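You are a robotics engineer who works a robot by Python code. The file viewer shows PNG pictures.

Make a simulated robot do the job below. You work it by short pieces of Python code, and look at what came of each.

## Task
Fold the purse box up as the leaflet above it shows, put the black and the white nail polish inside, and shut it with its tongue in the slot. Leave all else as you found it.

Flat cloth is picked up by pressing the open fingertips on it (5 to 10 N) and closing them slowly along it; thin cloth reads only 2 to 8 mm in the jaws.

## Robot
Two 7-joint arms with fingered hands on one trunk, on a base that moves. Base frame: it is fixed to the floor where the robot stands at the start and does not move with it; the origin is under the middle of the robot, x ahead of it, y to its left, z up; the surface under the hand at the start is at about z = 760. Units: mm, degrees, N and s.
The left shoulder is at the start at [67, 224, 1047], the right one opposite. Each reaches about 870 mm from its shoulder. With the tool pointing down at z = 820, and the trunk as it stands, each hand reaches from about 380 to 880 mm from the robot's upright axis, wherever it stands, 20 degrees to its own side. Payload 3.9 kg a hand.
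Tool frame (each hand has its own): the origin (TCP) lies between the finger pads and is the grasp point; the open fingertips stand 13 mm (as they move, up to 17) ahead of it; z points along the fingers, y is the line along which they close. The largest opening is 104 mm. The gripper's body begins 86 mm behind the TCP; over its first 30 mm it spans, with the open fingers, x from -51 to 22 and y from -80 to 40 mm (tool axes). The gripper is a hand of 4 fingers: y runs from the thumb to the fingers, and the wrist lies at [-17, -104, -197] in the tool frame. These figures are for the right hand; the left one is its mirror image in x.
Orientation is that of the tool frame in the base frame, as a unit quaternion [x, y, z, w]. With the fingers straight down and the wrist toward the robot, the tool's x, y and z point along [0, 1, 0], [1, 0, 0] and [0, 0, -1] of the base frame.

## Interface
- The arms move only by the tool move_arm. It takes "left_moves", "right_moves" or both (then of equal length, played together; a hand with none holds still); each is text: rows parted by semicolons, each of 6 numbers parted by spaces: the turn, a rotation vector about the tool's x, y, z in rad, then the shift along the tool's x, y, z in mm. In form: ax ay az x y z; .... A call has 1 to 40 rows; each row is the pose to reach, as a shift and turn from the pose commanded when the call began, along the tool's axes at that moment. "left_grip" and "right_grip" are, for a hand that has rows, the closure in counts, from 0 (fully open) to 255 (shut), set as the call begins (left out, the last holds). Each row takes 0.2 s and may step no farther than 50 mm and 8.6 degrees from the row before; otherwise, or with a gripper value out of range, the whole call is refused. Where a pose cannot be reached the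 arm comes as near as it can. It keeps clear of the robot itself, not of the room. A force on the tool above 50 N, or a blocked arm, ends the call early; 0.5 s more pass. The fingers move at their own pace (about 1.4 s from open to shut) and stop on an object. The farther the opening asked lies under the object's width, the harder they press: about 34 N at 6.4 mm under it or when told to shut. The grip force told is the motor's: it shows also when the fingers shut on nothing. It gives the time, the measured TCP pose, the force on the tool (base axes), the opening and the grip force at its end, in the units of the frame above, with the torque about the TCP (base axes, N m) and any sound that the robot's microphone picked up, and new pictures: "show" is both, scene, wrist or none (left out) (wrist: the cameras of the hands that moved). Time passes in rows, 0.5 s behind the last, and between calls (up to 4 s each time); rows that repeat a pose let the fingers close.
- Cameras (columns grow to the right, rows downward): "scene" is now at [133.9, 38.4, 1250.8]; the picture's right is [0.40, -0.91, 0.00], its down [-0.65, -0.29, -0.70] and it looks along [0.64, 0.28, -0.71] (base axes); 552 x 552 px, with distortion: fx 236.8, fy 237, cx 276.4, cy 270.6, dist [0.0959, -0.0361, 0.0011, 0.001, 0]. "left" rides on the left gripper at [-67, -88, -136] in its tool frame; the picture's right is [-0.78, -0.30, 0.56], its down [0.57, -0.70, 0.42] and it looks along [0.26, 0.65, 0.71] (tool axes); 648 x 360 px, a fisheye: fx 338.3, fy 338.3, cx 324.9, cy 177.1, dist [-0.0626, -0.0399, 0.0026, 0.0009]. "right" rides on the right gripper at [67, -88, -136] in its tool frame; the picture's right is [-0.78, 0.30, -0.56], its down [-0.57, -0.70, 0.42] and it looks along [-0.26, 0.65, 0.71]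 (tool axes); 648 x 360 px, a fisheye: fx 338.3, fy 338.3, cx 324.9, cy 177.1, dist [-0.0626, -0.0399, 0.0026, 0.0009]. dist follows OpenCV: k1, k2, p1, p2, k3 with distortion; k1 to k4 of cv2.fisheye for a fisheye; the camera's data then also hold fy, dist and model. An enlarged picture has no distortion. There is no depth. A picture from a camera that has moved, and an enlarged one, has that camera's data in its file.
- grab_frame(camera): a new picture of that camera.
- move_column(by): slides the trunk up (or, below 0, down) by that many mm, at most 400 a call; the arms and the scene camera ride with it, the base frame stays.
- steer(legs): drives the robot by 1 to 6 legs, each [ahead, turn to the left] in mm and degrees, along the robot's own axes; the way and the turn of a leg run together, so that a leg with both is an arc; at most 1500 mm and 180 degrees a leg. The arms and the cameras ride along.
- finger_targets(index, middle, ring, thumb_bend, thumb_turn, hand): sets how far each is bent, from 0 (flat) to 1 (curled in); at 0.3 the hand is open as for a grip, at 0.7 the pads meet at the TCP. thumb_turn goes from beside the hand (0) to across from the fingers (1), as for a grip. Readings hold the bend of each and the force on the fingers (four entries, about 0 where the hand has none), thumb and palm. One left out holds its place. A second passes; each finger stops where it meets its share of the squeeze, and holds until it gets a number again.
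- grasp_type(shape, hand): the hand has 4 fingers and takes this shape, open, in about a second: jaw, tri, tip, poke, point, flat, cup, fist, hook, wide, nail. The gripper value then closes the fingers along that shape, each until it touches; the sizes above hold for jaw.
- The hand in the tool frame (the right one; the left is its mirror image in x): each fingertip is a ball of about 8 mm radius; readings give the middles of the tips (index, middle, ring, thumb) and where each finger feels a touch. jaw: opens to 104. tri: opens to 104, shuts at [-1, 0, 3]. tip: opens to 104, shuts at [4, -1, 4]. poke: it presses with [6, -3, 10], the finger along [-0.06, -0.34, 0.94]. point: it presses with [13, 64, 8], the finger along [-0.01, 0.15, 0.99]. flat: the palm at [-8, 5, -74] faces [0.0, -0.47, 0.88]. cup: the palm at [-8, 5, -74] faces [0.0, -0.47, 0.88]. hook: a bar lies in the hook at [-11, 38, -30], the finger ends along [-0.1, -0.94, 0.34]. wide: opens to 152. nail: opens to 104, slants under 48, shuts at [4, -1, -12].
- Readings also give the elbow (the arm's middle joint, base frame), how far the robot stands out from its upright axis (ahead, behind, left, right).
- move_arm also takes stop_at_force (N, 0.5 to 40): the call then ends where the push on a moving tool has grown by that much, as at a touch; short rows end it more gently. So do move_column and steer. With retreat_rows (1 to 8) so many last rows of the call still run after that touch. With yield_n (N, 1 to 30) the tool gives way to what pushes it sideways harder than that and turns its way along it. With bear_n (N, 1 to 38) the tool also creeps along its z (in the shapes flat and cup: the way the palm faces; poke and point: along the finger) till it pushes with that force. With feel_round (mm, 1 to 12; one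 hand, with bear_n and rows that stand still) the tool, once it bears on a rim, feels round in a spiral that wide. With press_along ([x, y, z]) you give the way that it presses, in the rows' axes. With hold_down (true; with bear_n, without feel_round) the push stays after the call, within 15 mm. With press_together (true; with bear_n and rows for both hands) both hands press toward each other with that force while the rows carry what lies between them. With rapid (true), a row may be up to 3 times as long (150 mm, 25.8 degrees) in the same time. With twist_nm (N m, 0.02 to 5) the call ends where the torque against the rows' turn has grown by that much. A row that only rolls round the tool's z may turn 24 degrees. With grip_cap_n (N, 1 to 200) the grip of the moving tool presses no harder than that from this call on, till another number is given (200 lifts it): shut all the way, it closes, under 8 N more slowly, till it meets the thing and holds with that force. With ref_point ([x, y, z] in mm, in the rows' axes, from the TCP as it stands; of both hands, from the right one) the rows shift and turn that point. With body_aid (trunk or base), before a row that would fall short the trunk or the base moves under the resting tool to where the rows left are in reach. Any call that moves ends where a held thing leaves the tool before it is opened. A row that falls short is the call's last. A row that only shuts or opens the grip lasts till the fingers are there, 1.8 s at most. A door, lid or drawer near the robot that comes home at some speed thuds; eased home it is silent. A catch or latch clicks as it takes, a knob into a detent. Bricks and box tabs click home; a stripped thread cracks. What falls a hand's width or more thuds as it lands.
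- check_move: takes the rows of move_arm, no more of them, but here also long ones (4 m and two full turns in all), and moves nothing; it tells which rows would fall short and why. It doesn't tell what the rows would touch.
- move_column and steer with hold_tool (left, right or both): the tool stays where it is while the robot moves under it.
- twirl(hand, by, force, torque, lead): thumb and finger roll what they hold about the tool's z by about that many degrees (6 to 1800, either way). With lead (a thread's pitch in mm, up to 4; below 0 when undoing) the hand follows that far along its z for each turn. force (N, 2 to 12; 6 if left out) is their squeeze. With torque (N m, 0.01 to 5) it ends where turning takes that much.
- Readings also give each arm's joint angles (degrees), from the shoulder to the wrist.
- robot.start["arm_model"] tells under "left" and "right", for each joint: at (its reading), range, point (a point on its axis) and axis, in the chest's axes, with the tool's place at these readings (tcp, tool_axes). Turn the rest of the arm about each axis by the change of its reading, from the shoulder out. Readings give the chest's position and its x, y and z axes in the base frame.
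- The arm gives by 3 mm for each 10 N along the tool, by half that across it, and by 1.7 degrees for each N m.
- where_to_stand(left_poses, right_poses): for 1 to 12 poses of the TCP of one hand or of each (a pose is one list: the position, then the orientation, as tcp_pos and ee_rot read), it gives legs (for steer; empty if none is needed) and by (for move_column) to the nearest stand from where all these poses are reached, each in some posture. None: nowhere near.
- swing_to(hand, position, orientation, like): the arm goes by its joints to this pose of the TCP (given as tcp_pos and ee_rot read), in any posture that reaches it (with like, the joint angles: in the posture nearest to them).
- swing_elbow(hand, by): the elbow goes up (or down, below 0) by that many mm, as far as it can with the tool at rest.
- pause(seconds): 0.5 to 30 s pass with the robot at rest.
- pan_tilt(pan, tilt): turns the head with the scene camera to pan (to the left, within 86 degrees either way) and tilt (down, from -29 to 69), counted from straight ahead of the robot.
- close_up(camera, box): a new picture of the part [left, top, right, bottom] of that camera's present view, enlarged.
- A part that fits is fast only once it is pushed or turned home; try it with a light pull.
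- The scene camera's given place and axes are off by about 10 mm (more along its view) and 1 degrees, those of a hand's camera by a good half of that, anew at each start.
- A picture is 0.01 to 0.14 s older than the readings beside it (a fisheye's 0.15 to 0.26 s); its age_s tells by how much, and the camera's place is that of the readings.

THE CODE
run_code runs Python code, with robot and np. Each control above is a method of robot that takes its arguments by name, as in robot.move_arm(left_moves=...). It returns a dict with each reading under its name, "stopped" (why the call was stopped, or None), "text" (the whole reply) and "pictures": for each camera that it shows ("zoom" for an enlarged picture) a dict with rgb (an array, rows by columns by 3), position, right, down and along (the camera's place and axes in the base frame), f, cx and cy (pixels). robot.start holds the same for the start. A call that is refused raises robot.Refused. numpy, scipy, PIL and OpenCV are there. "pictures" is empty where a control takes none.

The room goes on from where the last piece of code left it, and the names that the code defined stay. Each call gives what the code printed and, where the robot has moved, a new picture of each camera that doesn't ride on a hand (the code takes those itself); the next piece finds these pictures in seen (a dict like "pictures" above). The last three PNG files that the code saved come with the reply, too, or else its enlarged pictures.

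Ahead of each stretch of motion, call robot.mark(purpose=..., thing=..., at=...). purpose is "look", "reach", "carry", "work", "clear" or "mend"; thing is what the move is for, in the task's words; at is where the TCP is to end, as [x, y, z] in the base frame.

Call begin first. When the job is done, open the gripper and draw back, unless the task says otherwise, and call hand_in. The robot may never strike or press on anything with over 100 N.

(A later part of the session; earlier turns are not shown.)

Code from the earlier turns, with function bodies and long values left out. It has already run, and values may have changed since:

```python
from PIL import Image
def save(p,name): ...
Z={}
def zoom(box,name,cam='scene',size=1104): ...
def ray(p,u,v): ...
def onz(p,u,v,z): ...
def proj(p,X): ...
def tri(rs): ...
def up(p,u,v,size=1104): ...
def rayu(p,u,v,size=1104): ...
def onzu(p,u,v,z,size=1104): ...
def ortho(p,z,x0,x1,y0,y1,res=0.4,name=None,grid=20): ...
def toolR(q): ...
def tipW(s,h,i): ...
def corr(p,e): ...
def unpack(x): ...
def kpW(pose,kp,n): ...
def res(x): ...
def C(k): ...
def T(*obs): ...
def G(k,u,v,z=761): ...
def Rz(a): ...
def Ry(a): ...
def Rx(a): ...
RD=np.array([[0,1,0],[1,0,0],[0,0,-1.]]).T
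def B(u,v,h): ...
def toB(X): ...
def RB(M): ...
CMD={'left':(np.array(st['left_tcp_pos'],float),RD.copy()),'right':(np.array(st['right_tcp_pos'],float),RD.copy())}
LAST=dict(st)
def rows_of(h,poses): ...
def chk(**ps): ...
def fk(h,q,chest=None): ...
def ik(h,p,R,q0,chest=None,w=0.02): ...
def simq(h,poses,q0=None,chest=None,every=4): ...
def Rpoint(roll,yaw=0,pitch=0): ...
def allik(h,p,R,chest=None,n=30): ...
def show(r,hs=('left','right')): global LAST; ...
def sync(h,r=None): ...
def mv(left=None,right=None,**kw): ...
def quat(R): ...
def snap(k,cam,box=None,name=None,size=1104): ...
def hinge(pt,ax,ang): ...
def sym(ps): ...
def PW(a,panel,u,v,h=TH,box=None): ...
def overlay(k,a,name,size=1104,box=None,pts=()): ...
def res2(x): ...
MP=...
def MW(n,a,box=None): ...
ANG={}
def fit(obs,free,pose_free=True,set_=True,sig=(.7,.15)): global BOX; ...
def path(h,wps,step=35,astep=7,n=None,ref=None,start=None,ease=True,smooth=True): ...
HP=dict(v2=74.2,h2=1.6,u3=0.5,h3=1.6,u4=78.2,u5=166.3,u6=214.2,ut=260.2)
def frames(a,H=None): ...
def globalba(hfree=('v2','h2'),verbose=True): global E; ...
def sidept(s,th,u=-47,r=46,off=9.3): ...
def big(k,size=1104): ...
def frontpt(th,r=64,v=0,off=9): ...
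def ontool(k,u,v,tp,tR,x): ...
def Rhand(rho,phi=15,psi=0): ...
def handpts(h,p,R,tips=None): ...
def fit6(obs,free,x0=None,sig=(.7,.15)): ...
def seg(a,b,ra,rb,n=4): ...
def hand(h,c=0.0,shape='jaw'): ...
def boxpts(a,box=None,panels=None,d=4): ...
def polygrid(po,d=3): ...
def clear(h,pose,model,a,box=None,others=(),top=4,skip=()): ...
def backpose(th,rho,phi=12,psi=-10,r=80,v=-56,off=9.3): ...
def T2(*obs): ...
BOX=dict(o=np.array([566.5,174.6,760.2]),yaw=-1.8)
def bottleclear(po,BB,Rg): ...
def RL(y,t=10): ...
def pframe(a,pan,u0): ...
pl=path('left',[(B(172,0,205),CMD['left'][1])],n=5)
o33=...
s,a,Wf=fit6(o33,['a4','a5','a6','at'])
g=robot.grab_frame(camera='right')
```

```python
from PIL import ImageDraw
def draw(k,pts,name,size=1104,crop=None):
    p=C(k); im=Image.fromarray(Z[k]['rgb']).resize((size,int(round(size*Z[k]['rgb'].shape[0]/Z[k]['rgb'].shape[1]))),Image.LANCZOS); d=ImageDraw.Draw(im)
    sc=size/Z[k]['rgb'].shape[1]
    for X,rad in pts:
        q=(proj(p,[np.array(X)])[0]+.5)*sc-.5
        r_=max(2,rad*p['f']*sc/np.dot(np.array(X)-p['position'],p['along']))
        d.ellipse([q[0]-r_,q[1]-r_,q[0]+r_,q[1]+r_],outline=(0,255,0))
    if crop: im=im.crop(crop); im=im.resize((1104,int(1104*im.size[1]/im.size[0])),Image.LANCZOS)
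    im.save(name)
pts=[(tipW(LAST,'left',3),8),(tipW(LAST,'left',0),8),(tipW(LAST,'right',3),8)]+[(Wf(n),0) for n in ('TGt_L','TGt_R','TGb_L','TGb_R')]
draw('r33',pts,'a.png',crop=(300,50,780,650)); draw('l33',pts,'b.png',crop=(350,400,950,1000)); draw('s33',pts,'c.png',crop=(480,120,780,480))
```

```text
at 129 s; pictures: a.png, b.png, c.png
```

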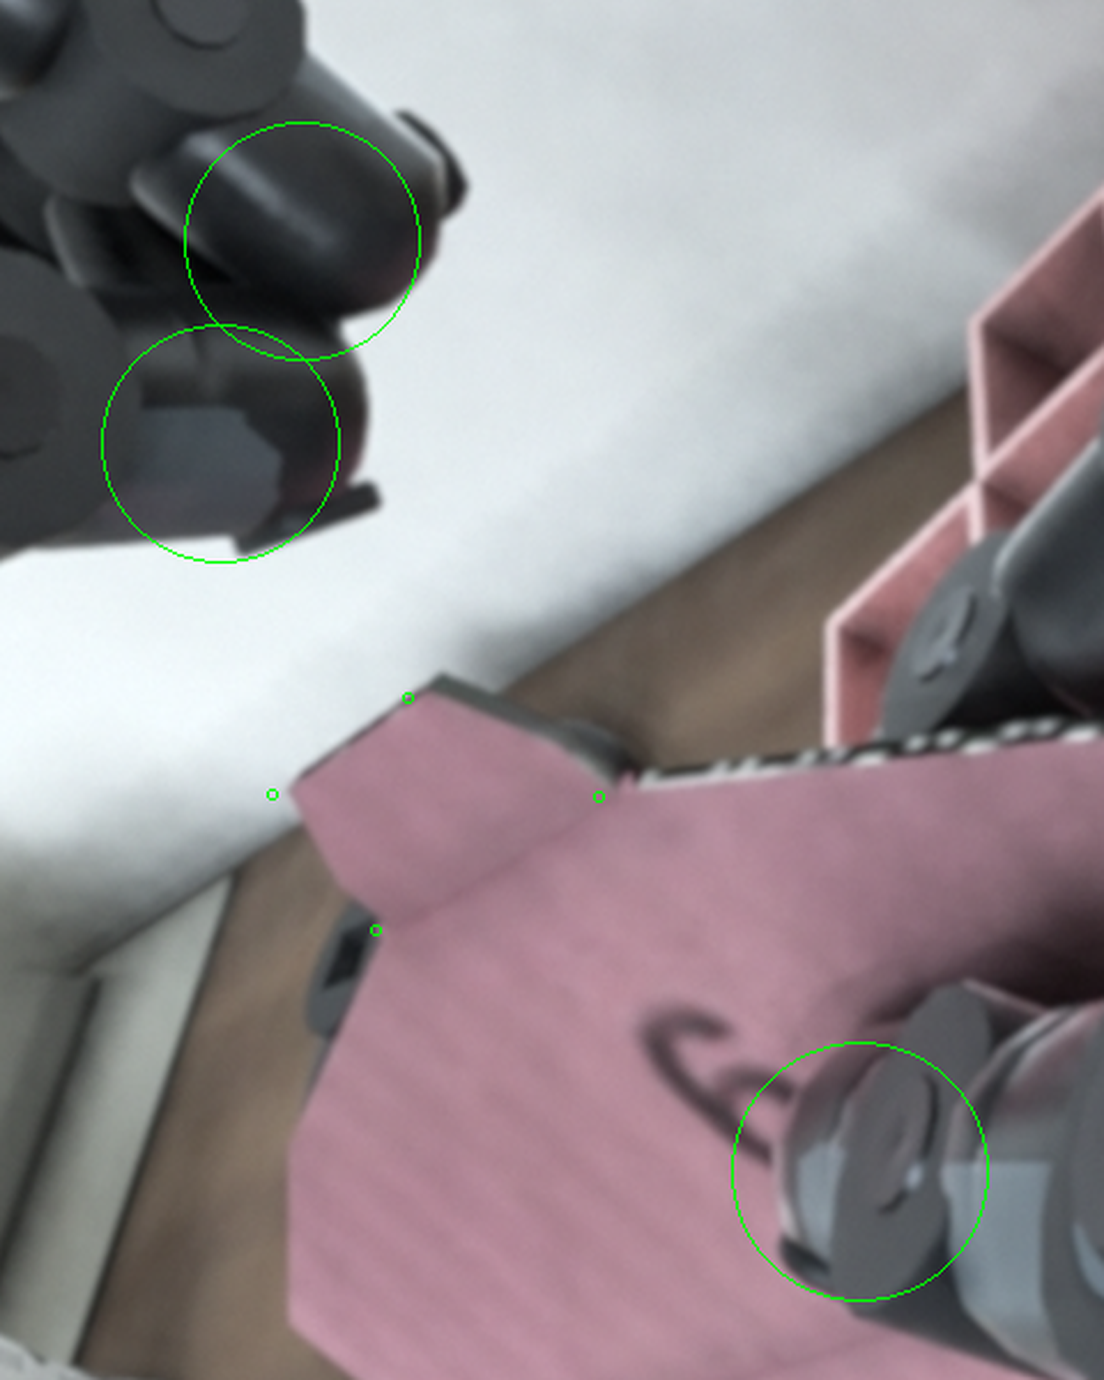

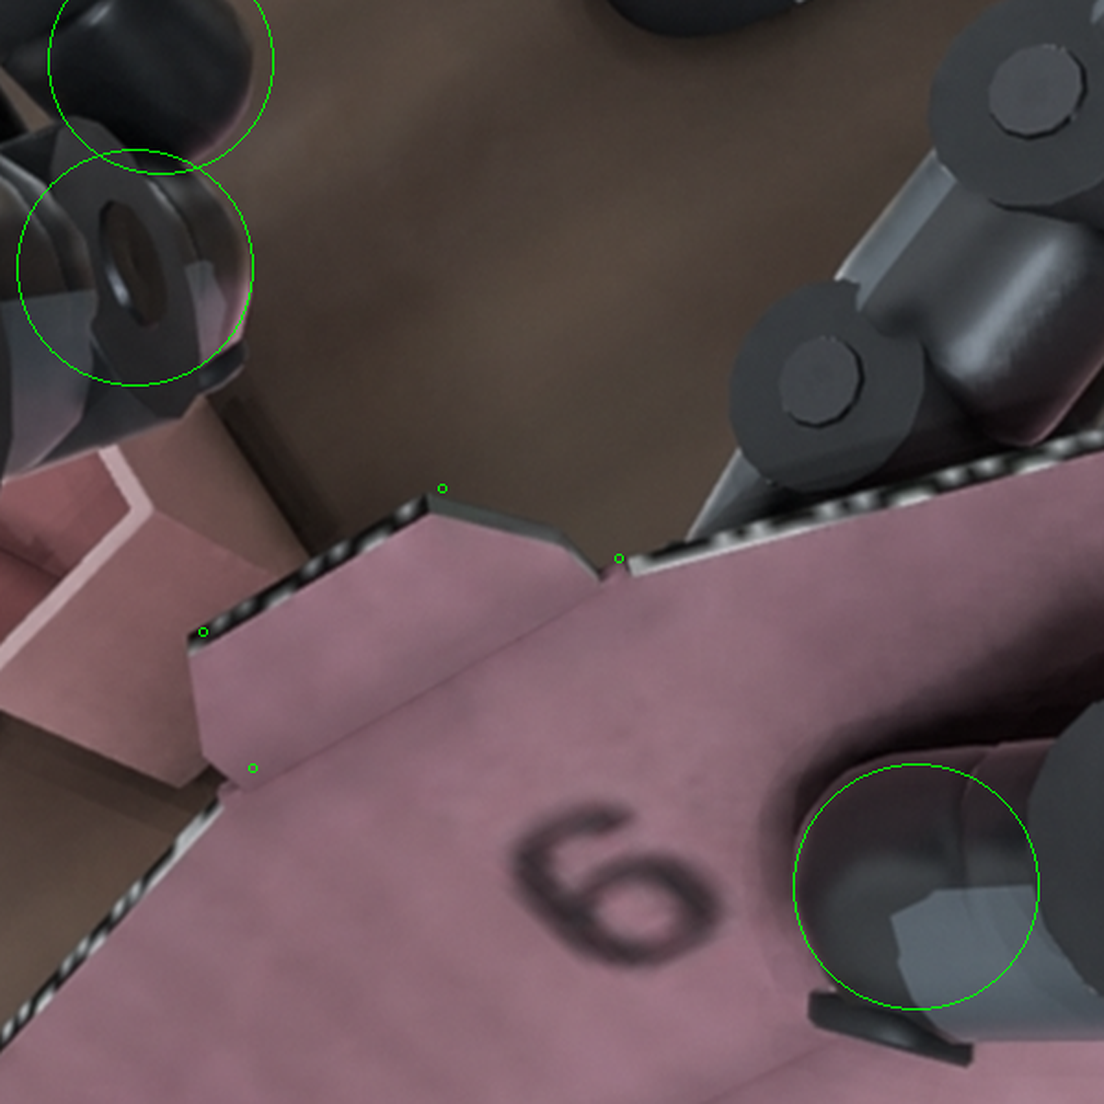

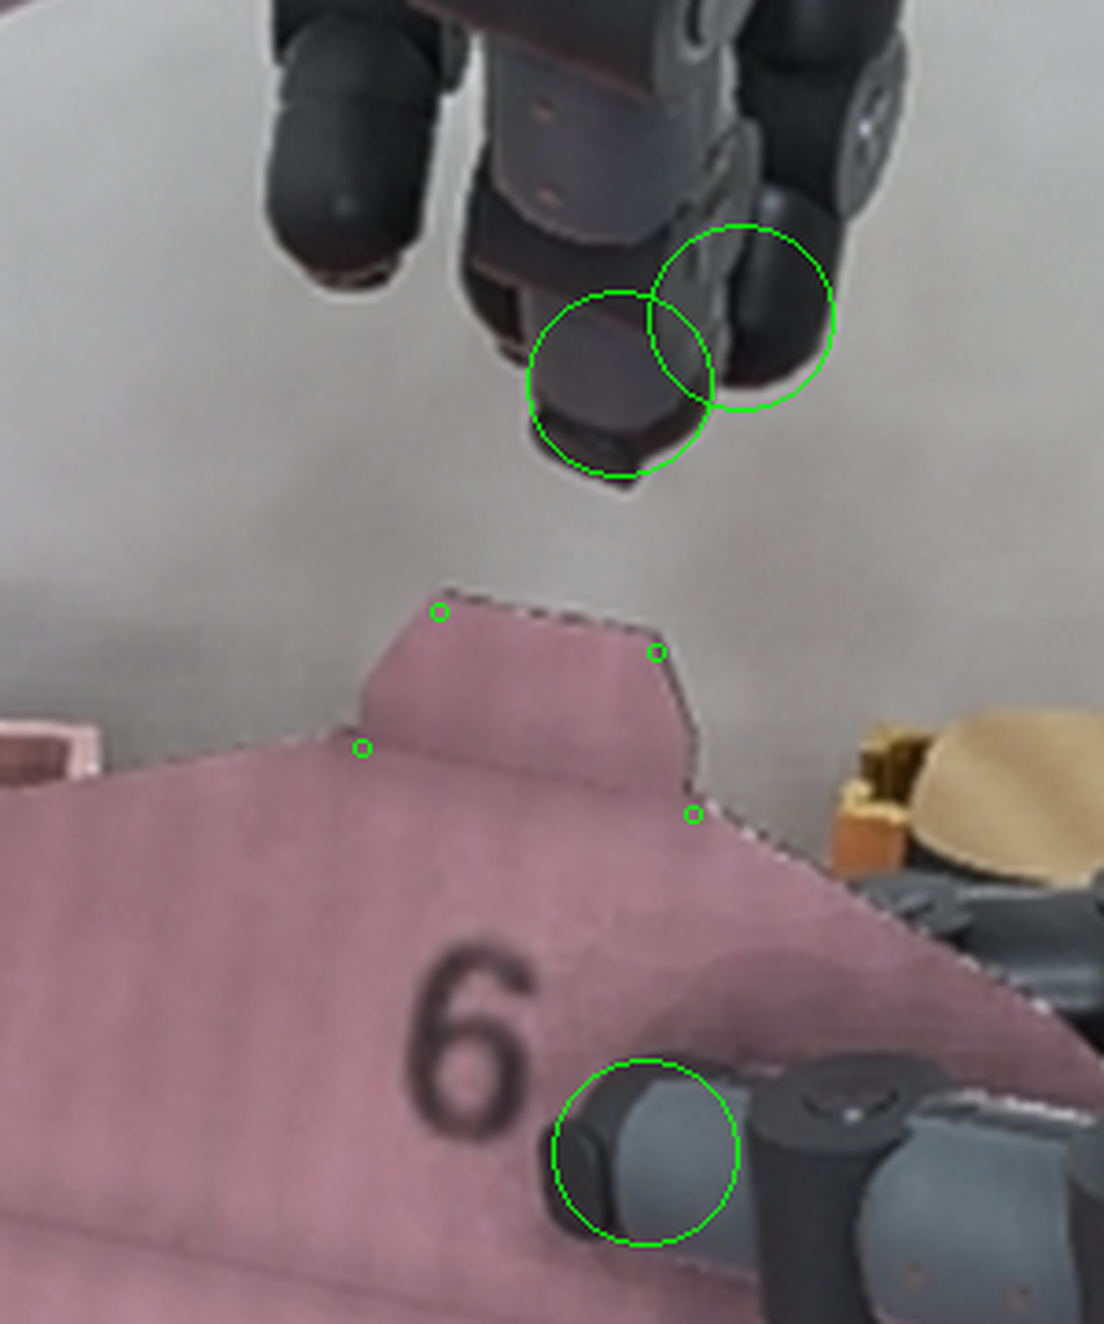

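```python
sync('left')
TB=np.array([-0.3,-8.6,3.2])
def tarc(th,H=(144,172.0),fa=70.5,rho=9,R=9.6,v=0.7):
    f=np.radians(fa); e=np.array([np.cos(f),np.sin(f)]); m=np.array([-np.sin(f),np.cos(f)]); t=np.radians(th)
    d=np.cos(t)*e+np.sin(t)*m; n=np.sin(t)*e-np.cos(t)*m
    q=np.array(H)+rho*d+R*n; return B(q[0],v,q[1])
RP=lambda p:RB(Ry(-p)@RD)
wps=[(B(160,0.7,184),RP(10),8)]
for th,p,sh in ((0,10,0),(20,11,1),(40,13,2),(60,15,2),(80,17,2),(100,19,2),(110,20,2)):
    wps.append((tarc(th,H=(144-sh,172+sh*.33)),RP(p),3.5))
    print(th,toB(wps[-1][0]).round(1))
pl=path('left',wps,ref=TB); print(len(pl))
ML=hand('left',1.0); MR=hand('right',1.0)
for q in pl[::3]+[pl[-1]]: print(toB(q[0]+q[1]@TB).round(1),clear('left',q,ML,a,others=[(CMD['right'],MR)],skip=('tongue',)))
c=chk(left=pl)
if 'short' not in c['text']:
    robot.mark(purpose='work',thing='tongue of the purse box',at=[float(x) for x in pl[-1][0]])
    r=mv(left=pl,grip_cap_n=25,left_grip=255); show(r,('right',))
    for h in ('left','right'): print(h,[toB(tipW(LAST,h,i)).round(1) for i in range(4)], LAST[h+'_fingertips'])
    snap('l34','left',[240,130,470,360],'b.png'); snap('r34','right',[200,130,370,300],'c.png'); snap('s34','scene',[222,142,354,274],'a.png');
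```

```text
0 [156.1   0.7 177.3]
20 [152.5   0.7 181.4]
40 [147.8   0.7 184.5]
60 [143.5   0.7 185.7]
80 [138.9   0.7 185.4]
100 [134.7   0.7 183.6]
110 [132.9   0.7 182.2]
15
[162.7   0.7 194.2] th3/flap 21, th3/other idx3 32, th3/top 66, idx3/torso 112
[157.7   0.7 178.7] th3/flap 7, th3/other idx3 17, th3/top 50, th3/back 98
[151.8   0.7 182. ] th3/flap 5, th3/other idx3 18, th3/top 50, th3/back 98
[143.4   0.7 185.7] th3/flap 5, th3/other idx3 21, th3/top 51, th3/back 99
[134.4   0.7 183.4] th3/flap 5, idx3/other idx3 21, th3/top 47, th3/back 94
[132.9   0.7 182.2] th3/flap 5, idx3/other idx3 20, th3/top 45, th3/back 93
every row is in reach
left fingertips at the last pose, as now bent (base frame): [[711.0, 164.0, 947.0], [712.0, 182.0, 947.0], [711.0, 201.0, 951.0], [700.0, 172.0, 944.0]]
t 131.7 stopped: None
left tcp [707.3 171.  950.4] off cmd [ 0.9 -0.2  2.1] 0.3 deg F [2.0, -1.0, 1.7] M [-0.08, 0.01, 0.0] w 0.1 ff [0.0, 0.1, 0.0, 0.0, 0.0, 0.0] q [ 54  56 -44 106  32 -67  57]
  > right_touch: [[7.5, -0.9, 4.3], [-10.6, -1.9, 1.8], [-29.1, -4.1, 0.8], [0.0, -3.5, 1.8]]
  > left joints allow a turn about the tool's z of: [140.0, -130.0]
t 131.7 stopped: None
right tcp [701.9 149.  908.9] off cmd [-0.4  0.2  0.2] 0.2 deg F [-0.2, 0.7, -0.1] M [0.0, -0.05, 0.02] w 0.0 ff [7.6, 0.8, 3.0, 0.0, 11.6, 0.0] q [ 54  25 -57  79  35 -11 120]
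  > right_touch: [[7.5, -0.9, 4.3], [-10.6, -1.9, 1.8], [-29.1, -4.1, 0.8], [0.0, -3.5, 1.8]]
  > left joints allow a turn about the tool's z of: [140.0, -130.0]
left [array([146.3,  -6.6, 187.8]), array([144.9,  12.1, 188.1]), array([145.6,  30.6, 191.5]), array([139. ,   2.7, 188.9])] [[-7.4, 4.3, 4.1], [11.3, 3.1, 3.3], [29.8, 4.8, 0.3], [1.9, -2.2, 0.6]]
right [array([141.7, -17. , 154.9]), array([139. , -20. , 137.5]), array([131.4, -23.2, 119.3]), array([126.8, -19.8, 150.8])] [[7.4, 4.2, 3.9], [-10.3, 5.0, 2.1], [-29.8, 1.1, 0.2], [0.3, -9.6, 1.4]]
at 132 s; pictures: scene, b.png, c.png, a.png
```

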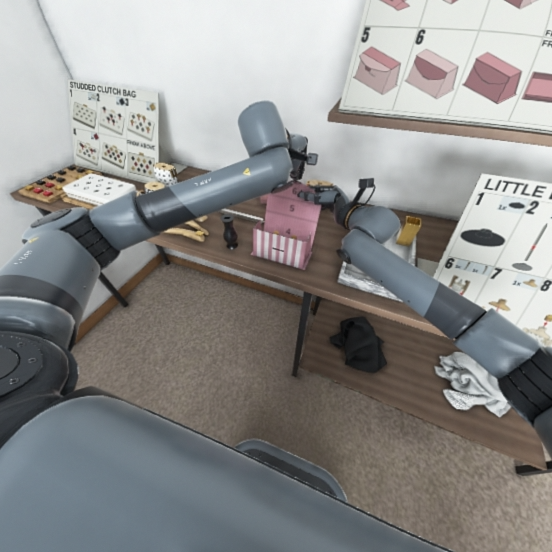

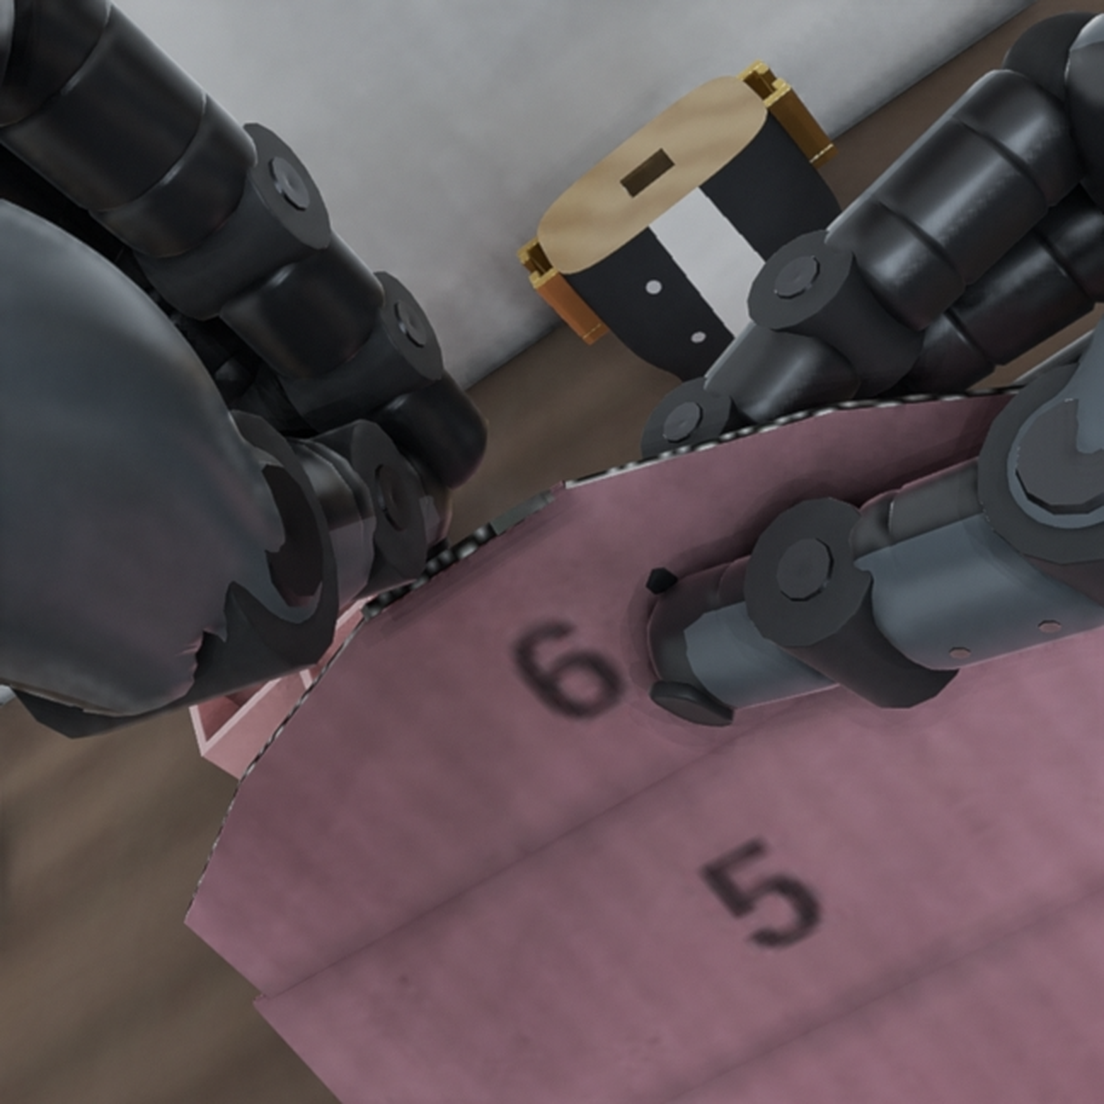

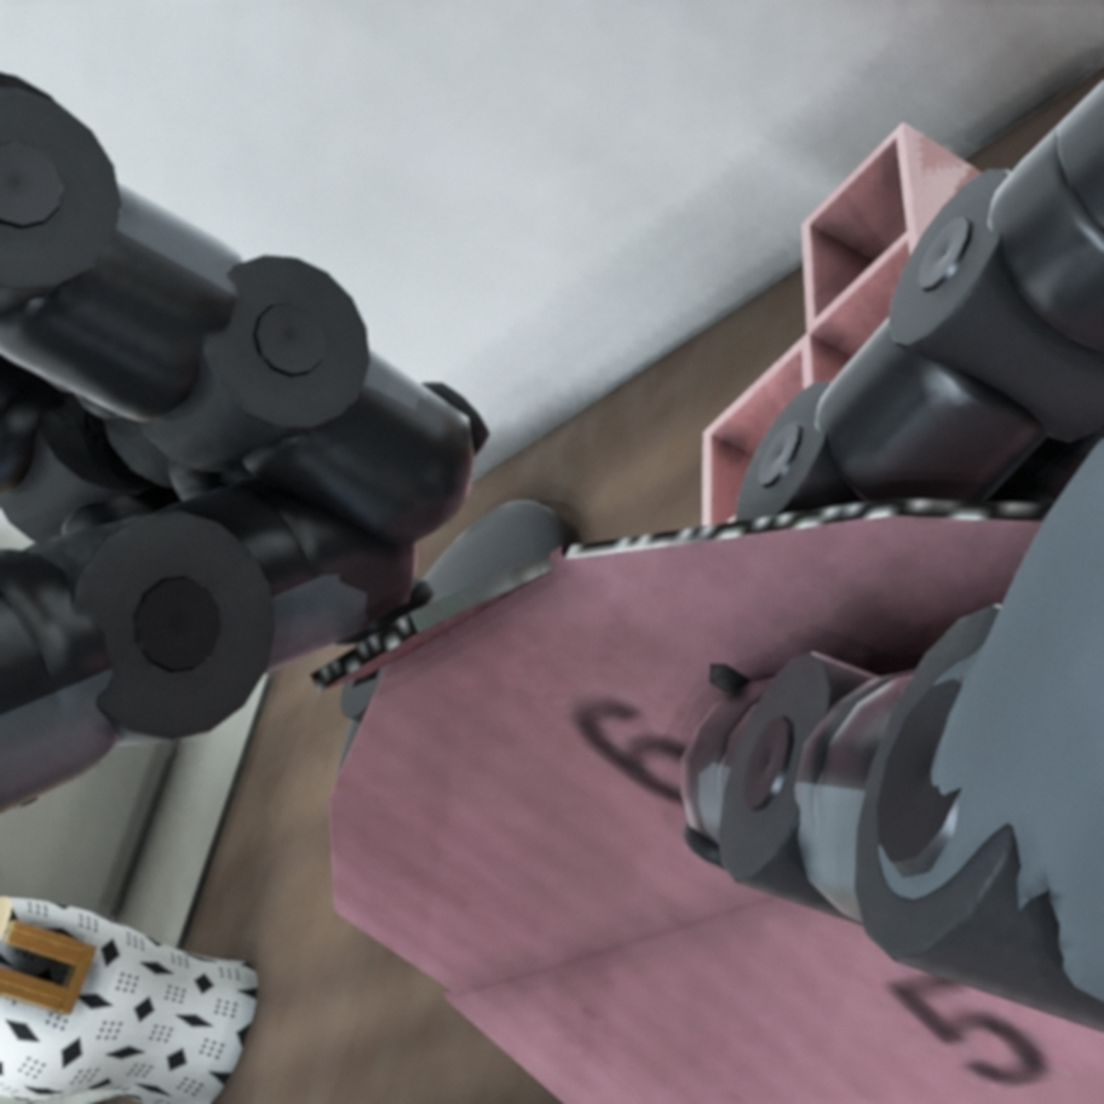

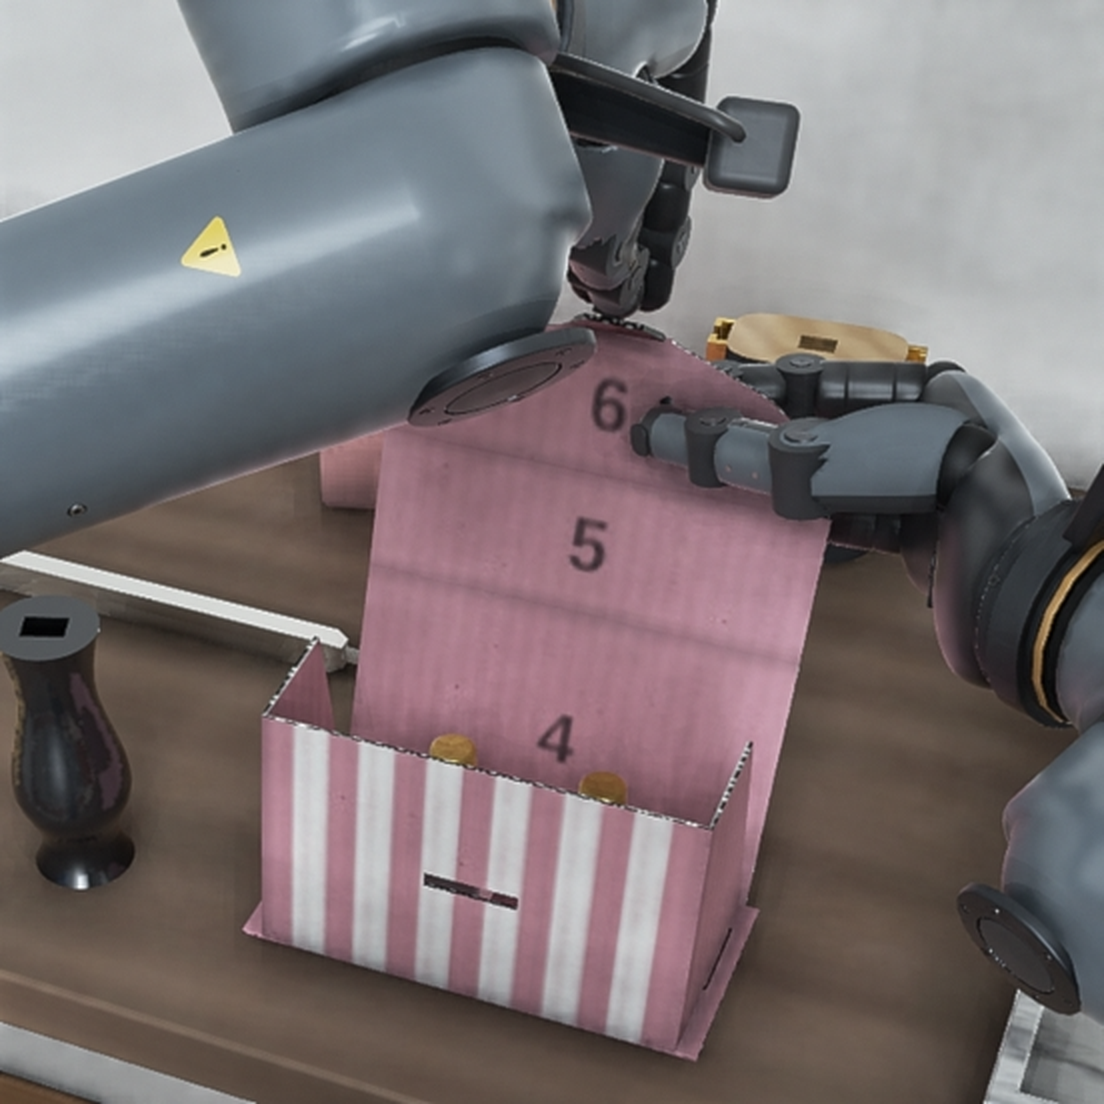

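```python
snap('r34b','right',[235,195,305,265],'a.png'); snap('l34b','left',[295,210,375,290],'b.png'); snap('s34b','scene',[280,165,310,195],'c.png')
```

```text
at 132 s; pictures: a.png, b.png, c.png
```

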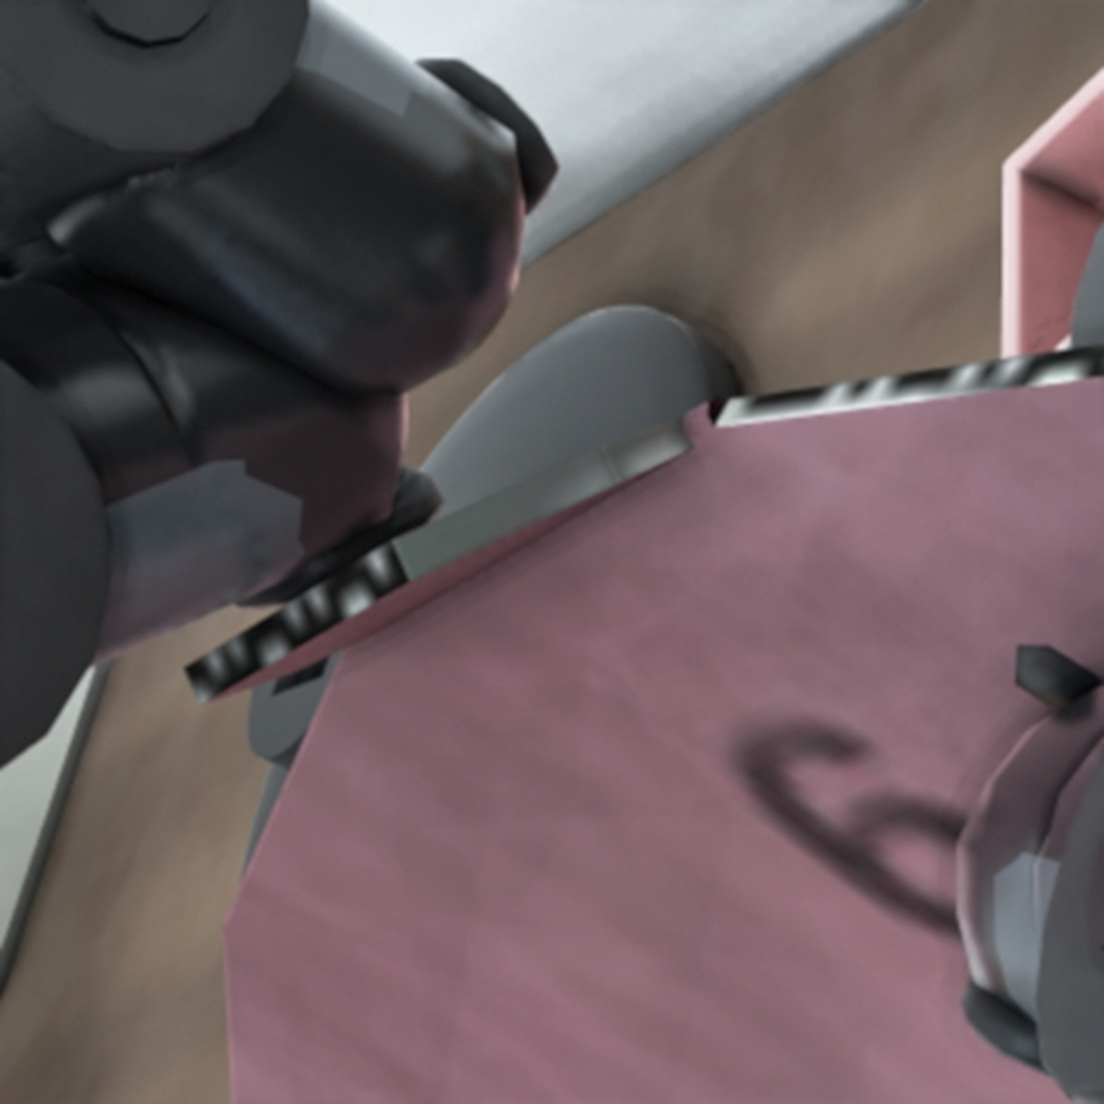

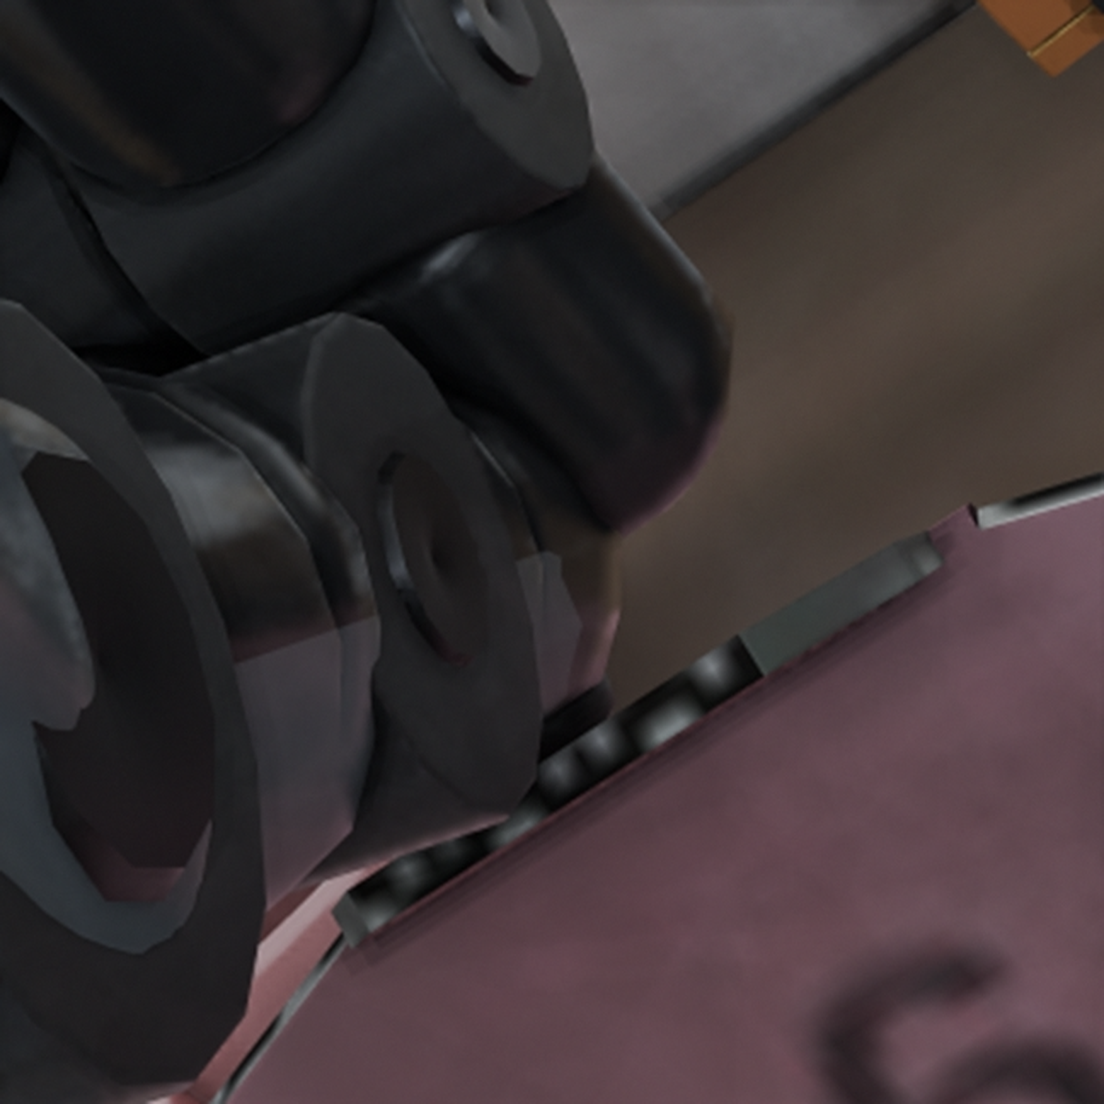

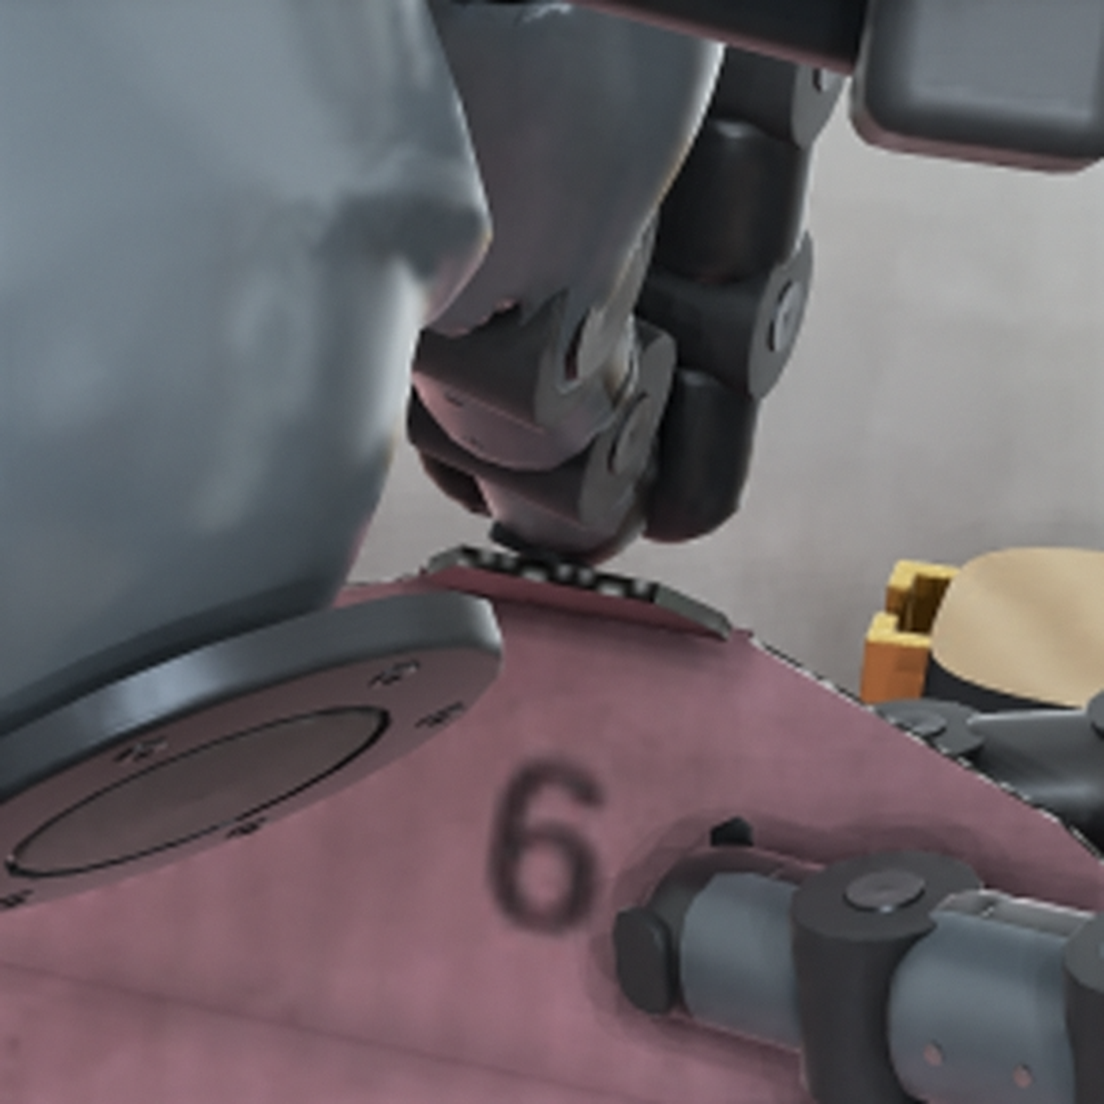

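```python
def tang(ob,fa=None):
    P={}
    for n,o in ob.items():
        x,res=T(*o); P[n]=toB(x); print(n,P[n].round(1),res)
    d=P['TGt_R']-P['TGb_R']; print('tongue dir %.1f len %.1f'%(np.degrees(np.arctan2(d[2],d[0])),np.hypot(d[0],d[2])))
    if 'T5_L' in P and 'F6c_L' in P:
        d=P['TGb_R']-P['T5_L']; print('flap dir %.1f'%np.degrees(np.arctan2(d[2],d[0])))
    return P
P=tang({'TGt_R':[('r34b',409,581),('l34b',763,675),('s34b',652,601)],'TGb_R':[('r34b',692,448),('l34b',942,562),('s34b',728,638)],
        'T5_L':[('r34',443,993),('l34',254,1001)],'F6c_L':[('r34',335,911),('l34',186,921)]})
P=tang({'TGt_R':[('r34b',409,581),('l34b',763,675)],'TGb_R':[('r34b',692,448),('l34b',942,562)]})
for k in ('r34b','l34b','s34b'):
    d=toB(C(k)['position'])-P['TGb_R']; print(k,d.round(0),np.degrees(np.arctan2(d[2],d[0])))
```

```text
TGt_R [133.7  -7.1 179.7] [0.3, 1.2, 1.0]
TGb_R [142.6 -12.4 171.5] [1.1, 1.4, 1.6]
T5_L [132.   83.  126.6] [0.8, 0.8]
F6c_L [136.2  79.9 145.5] [0.7, 0.7]
tongue dir 137.3 len 12.2
flap dir 76.6
TGt_R [134.6  -5.3 178.7] [0.0, 0.0]
TGb_R [143.9 -10.3 169.6] [0.3, 0.3]
tongue dir 135.3 len 13.0
r34b [ -85. -153.   72.] 139.59709100200823
l34b [-127.  -52.  118.] 137.26606316508975
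s34b [-583. -157.  323.] 151.00409408415464
at 132 s; pictures: none, as the robot has not moved
```

```python
sync('left')
p0,R0=CMD['left']
dl=lambda du,dh,dv=0:Rz(BOX['yaw'])@np.array([du,dv,dh])
pl=path('left',[(p0+dl(-7,-3.5),R0),(p0+dl(-11,-7.5),R0),(p0+dl(-12.7,-10.5),R0)],step=4)
robot.mark(purpose='work',thing='tongue of the purse box',at=[float(x) for x in pl[-1][0]])
r=mv(left=pl); show(r,('right',))
for h in ('left','right'): print(h,[toB(tipW(LAST,h,i)).round(1) for i in range(4)], LAST[h+'_fingertips'])
snap('l35','left',[280,170,420,310],'b.png'); snap('r35','right',[225,190,335,300],'c.png'); snap('s35','scene',[222,142,354,274],'a.png');
```

```text
t 133.4 stopped: None
left tcp [695.9 172.3 942.9] off cmd [1.3 0.9 3. ] 0.4 deg F [3.6, 0.5, 7.8] M [-0.03, -0.09, 0.06] w 0.1 ff [0.0, 0.0, 0.0, 0.0, 0.1, 0.0] q [ 52  57 -44 109  30 -67  58]
  > right_touch: [[6.6, -1.6, 4.1], [-11.1, -2.2, 2.5], [-29.7, -4.4, -0.3], [0.1, -3.8, 1.8]]
  > left joints allow a turn about the tool's z of: [210.0, -70.0]
t 133.4 stopped: None
right tcp [702.2 148.  908.9] off cmd [-0.1 -0.8  0.2] 0.2 deg F [-0.4, 0.5, 0.2] M [0.0, -0.03, 0.03] w 0.0 ff [7.2, 0.8, 3.6, 0.0, 11.7, 0.0] q [ 54  25 -57  79  35 -11 120]
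  > right_touch: [[6.6, -1.6, 4.1], [-11.1, -2.2, 2.5], [-29.7, -4.4, -0.3], [0.1, -3.8, 1.8]]
  > left joints allow a turn about the tool's z of: [210.0, -70.0]
left [array([134.9,  -5.6, 180.4]), array([133.6,  12.7, 180.2]), array([129.9,  30.5, 183.2]), array([127.6,   3.7, 181.4])] [[-7.4, 4.3, 4.1], [10.9, 3.0, 3.8], [28.7, 0.6, -0.4], [1.9, -2.2, 0.6]]
right [array([140.7, -18.9, 154.1]), array([139.4, -21. , 137.5]), array([132.4, -24.6, 119. ]), array([127.1, -20.8, 150.7])] [[6.3, 3.1, 3.1], [-10.3, 5.0, 2.1], [-30.0, 1.8, -0.2], [0.3, -9.6, 1.4]]
at 136 s; pictures: scene, b.png, c.png, a.png
```

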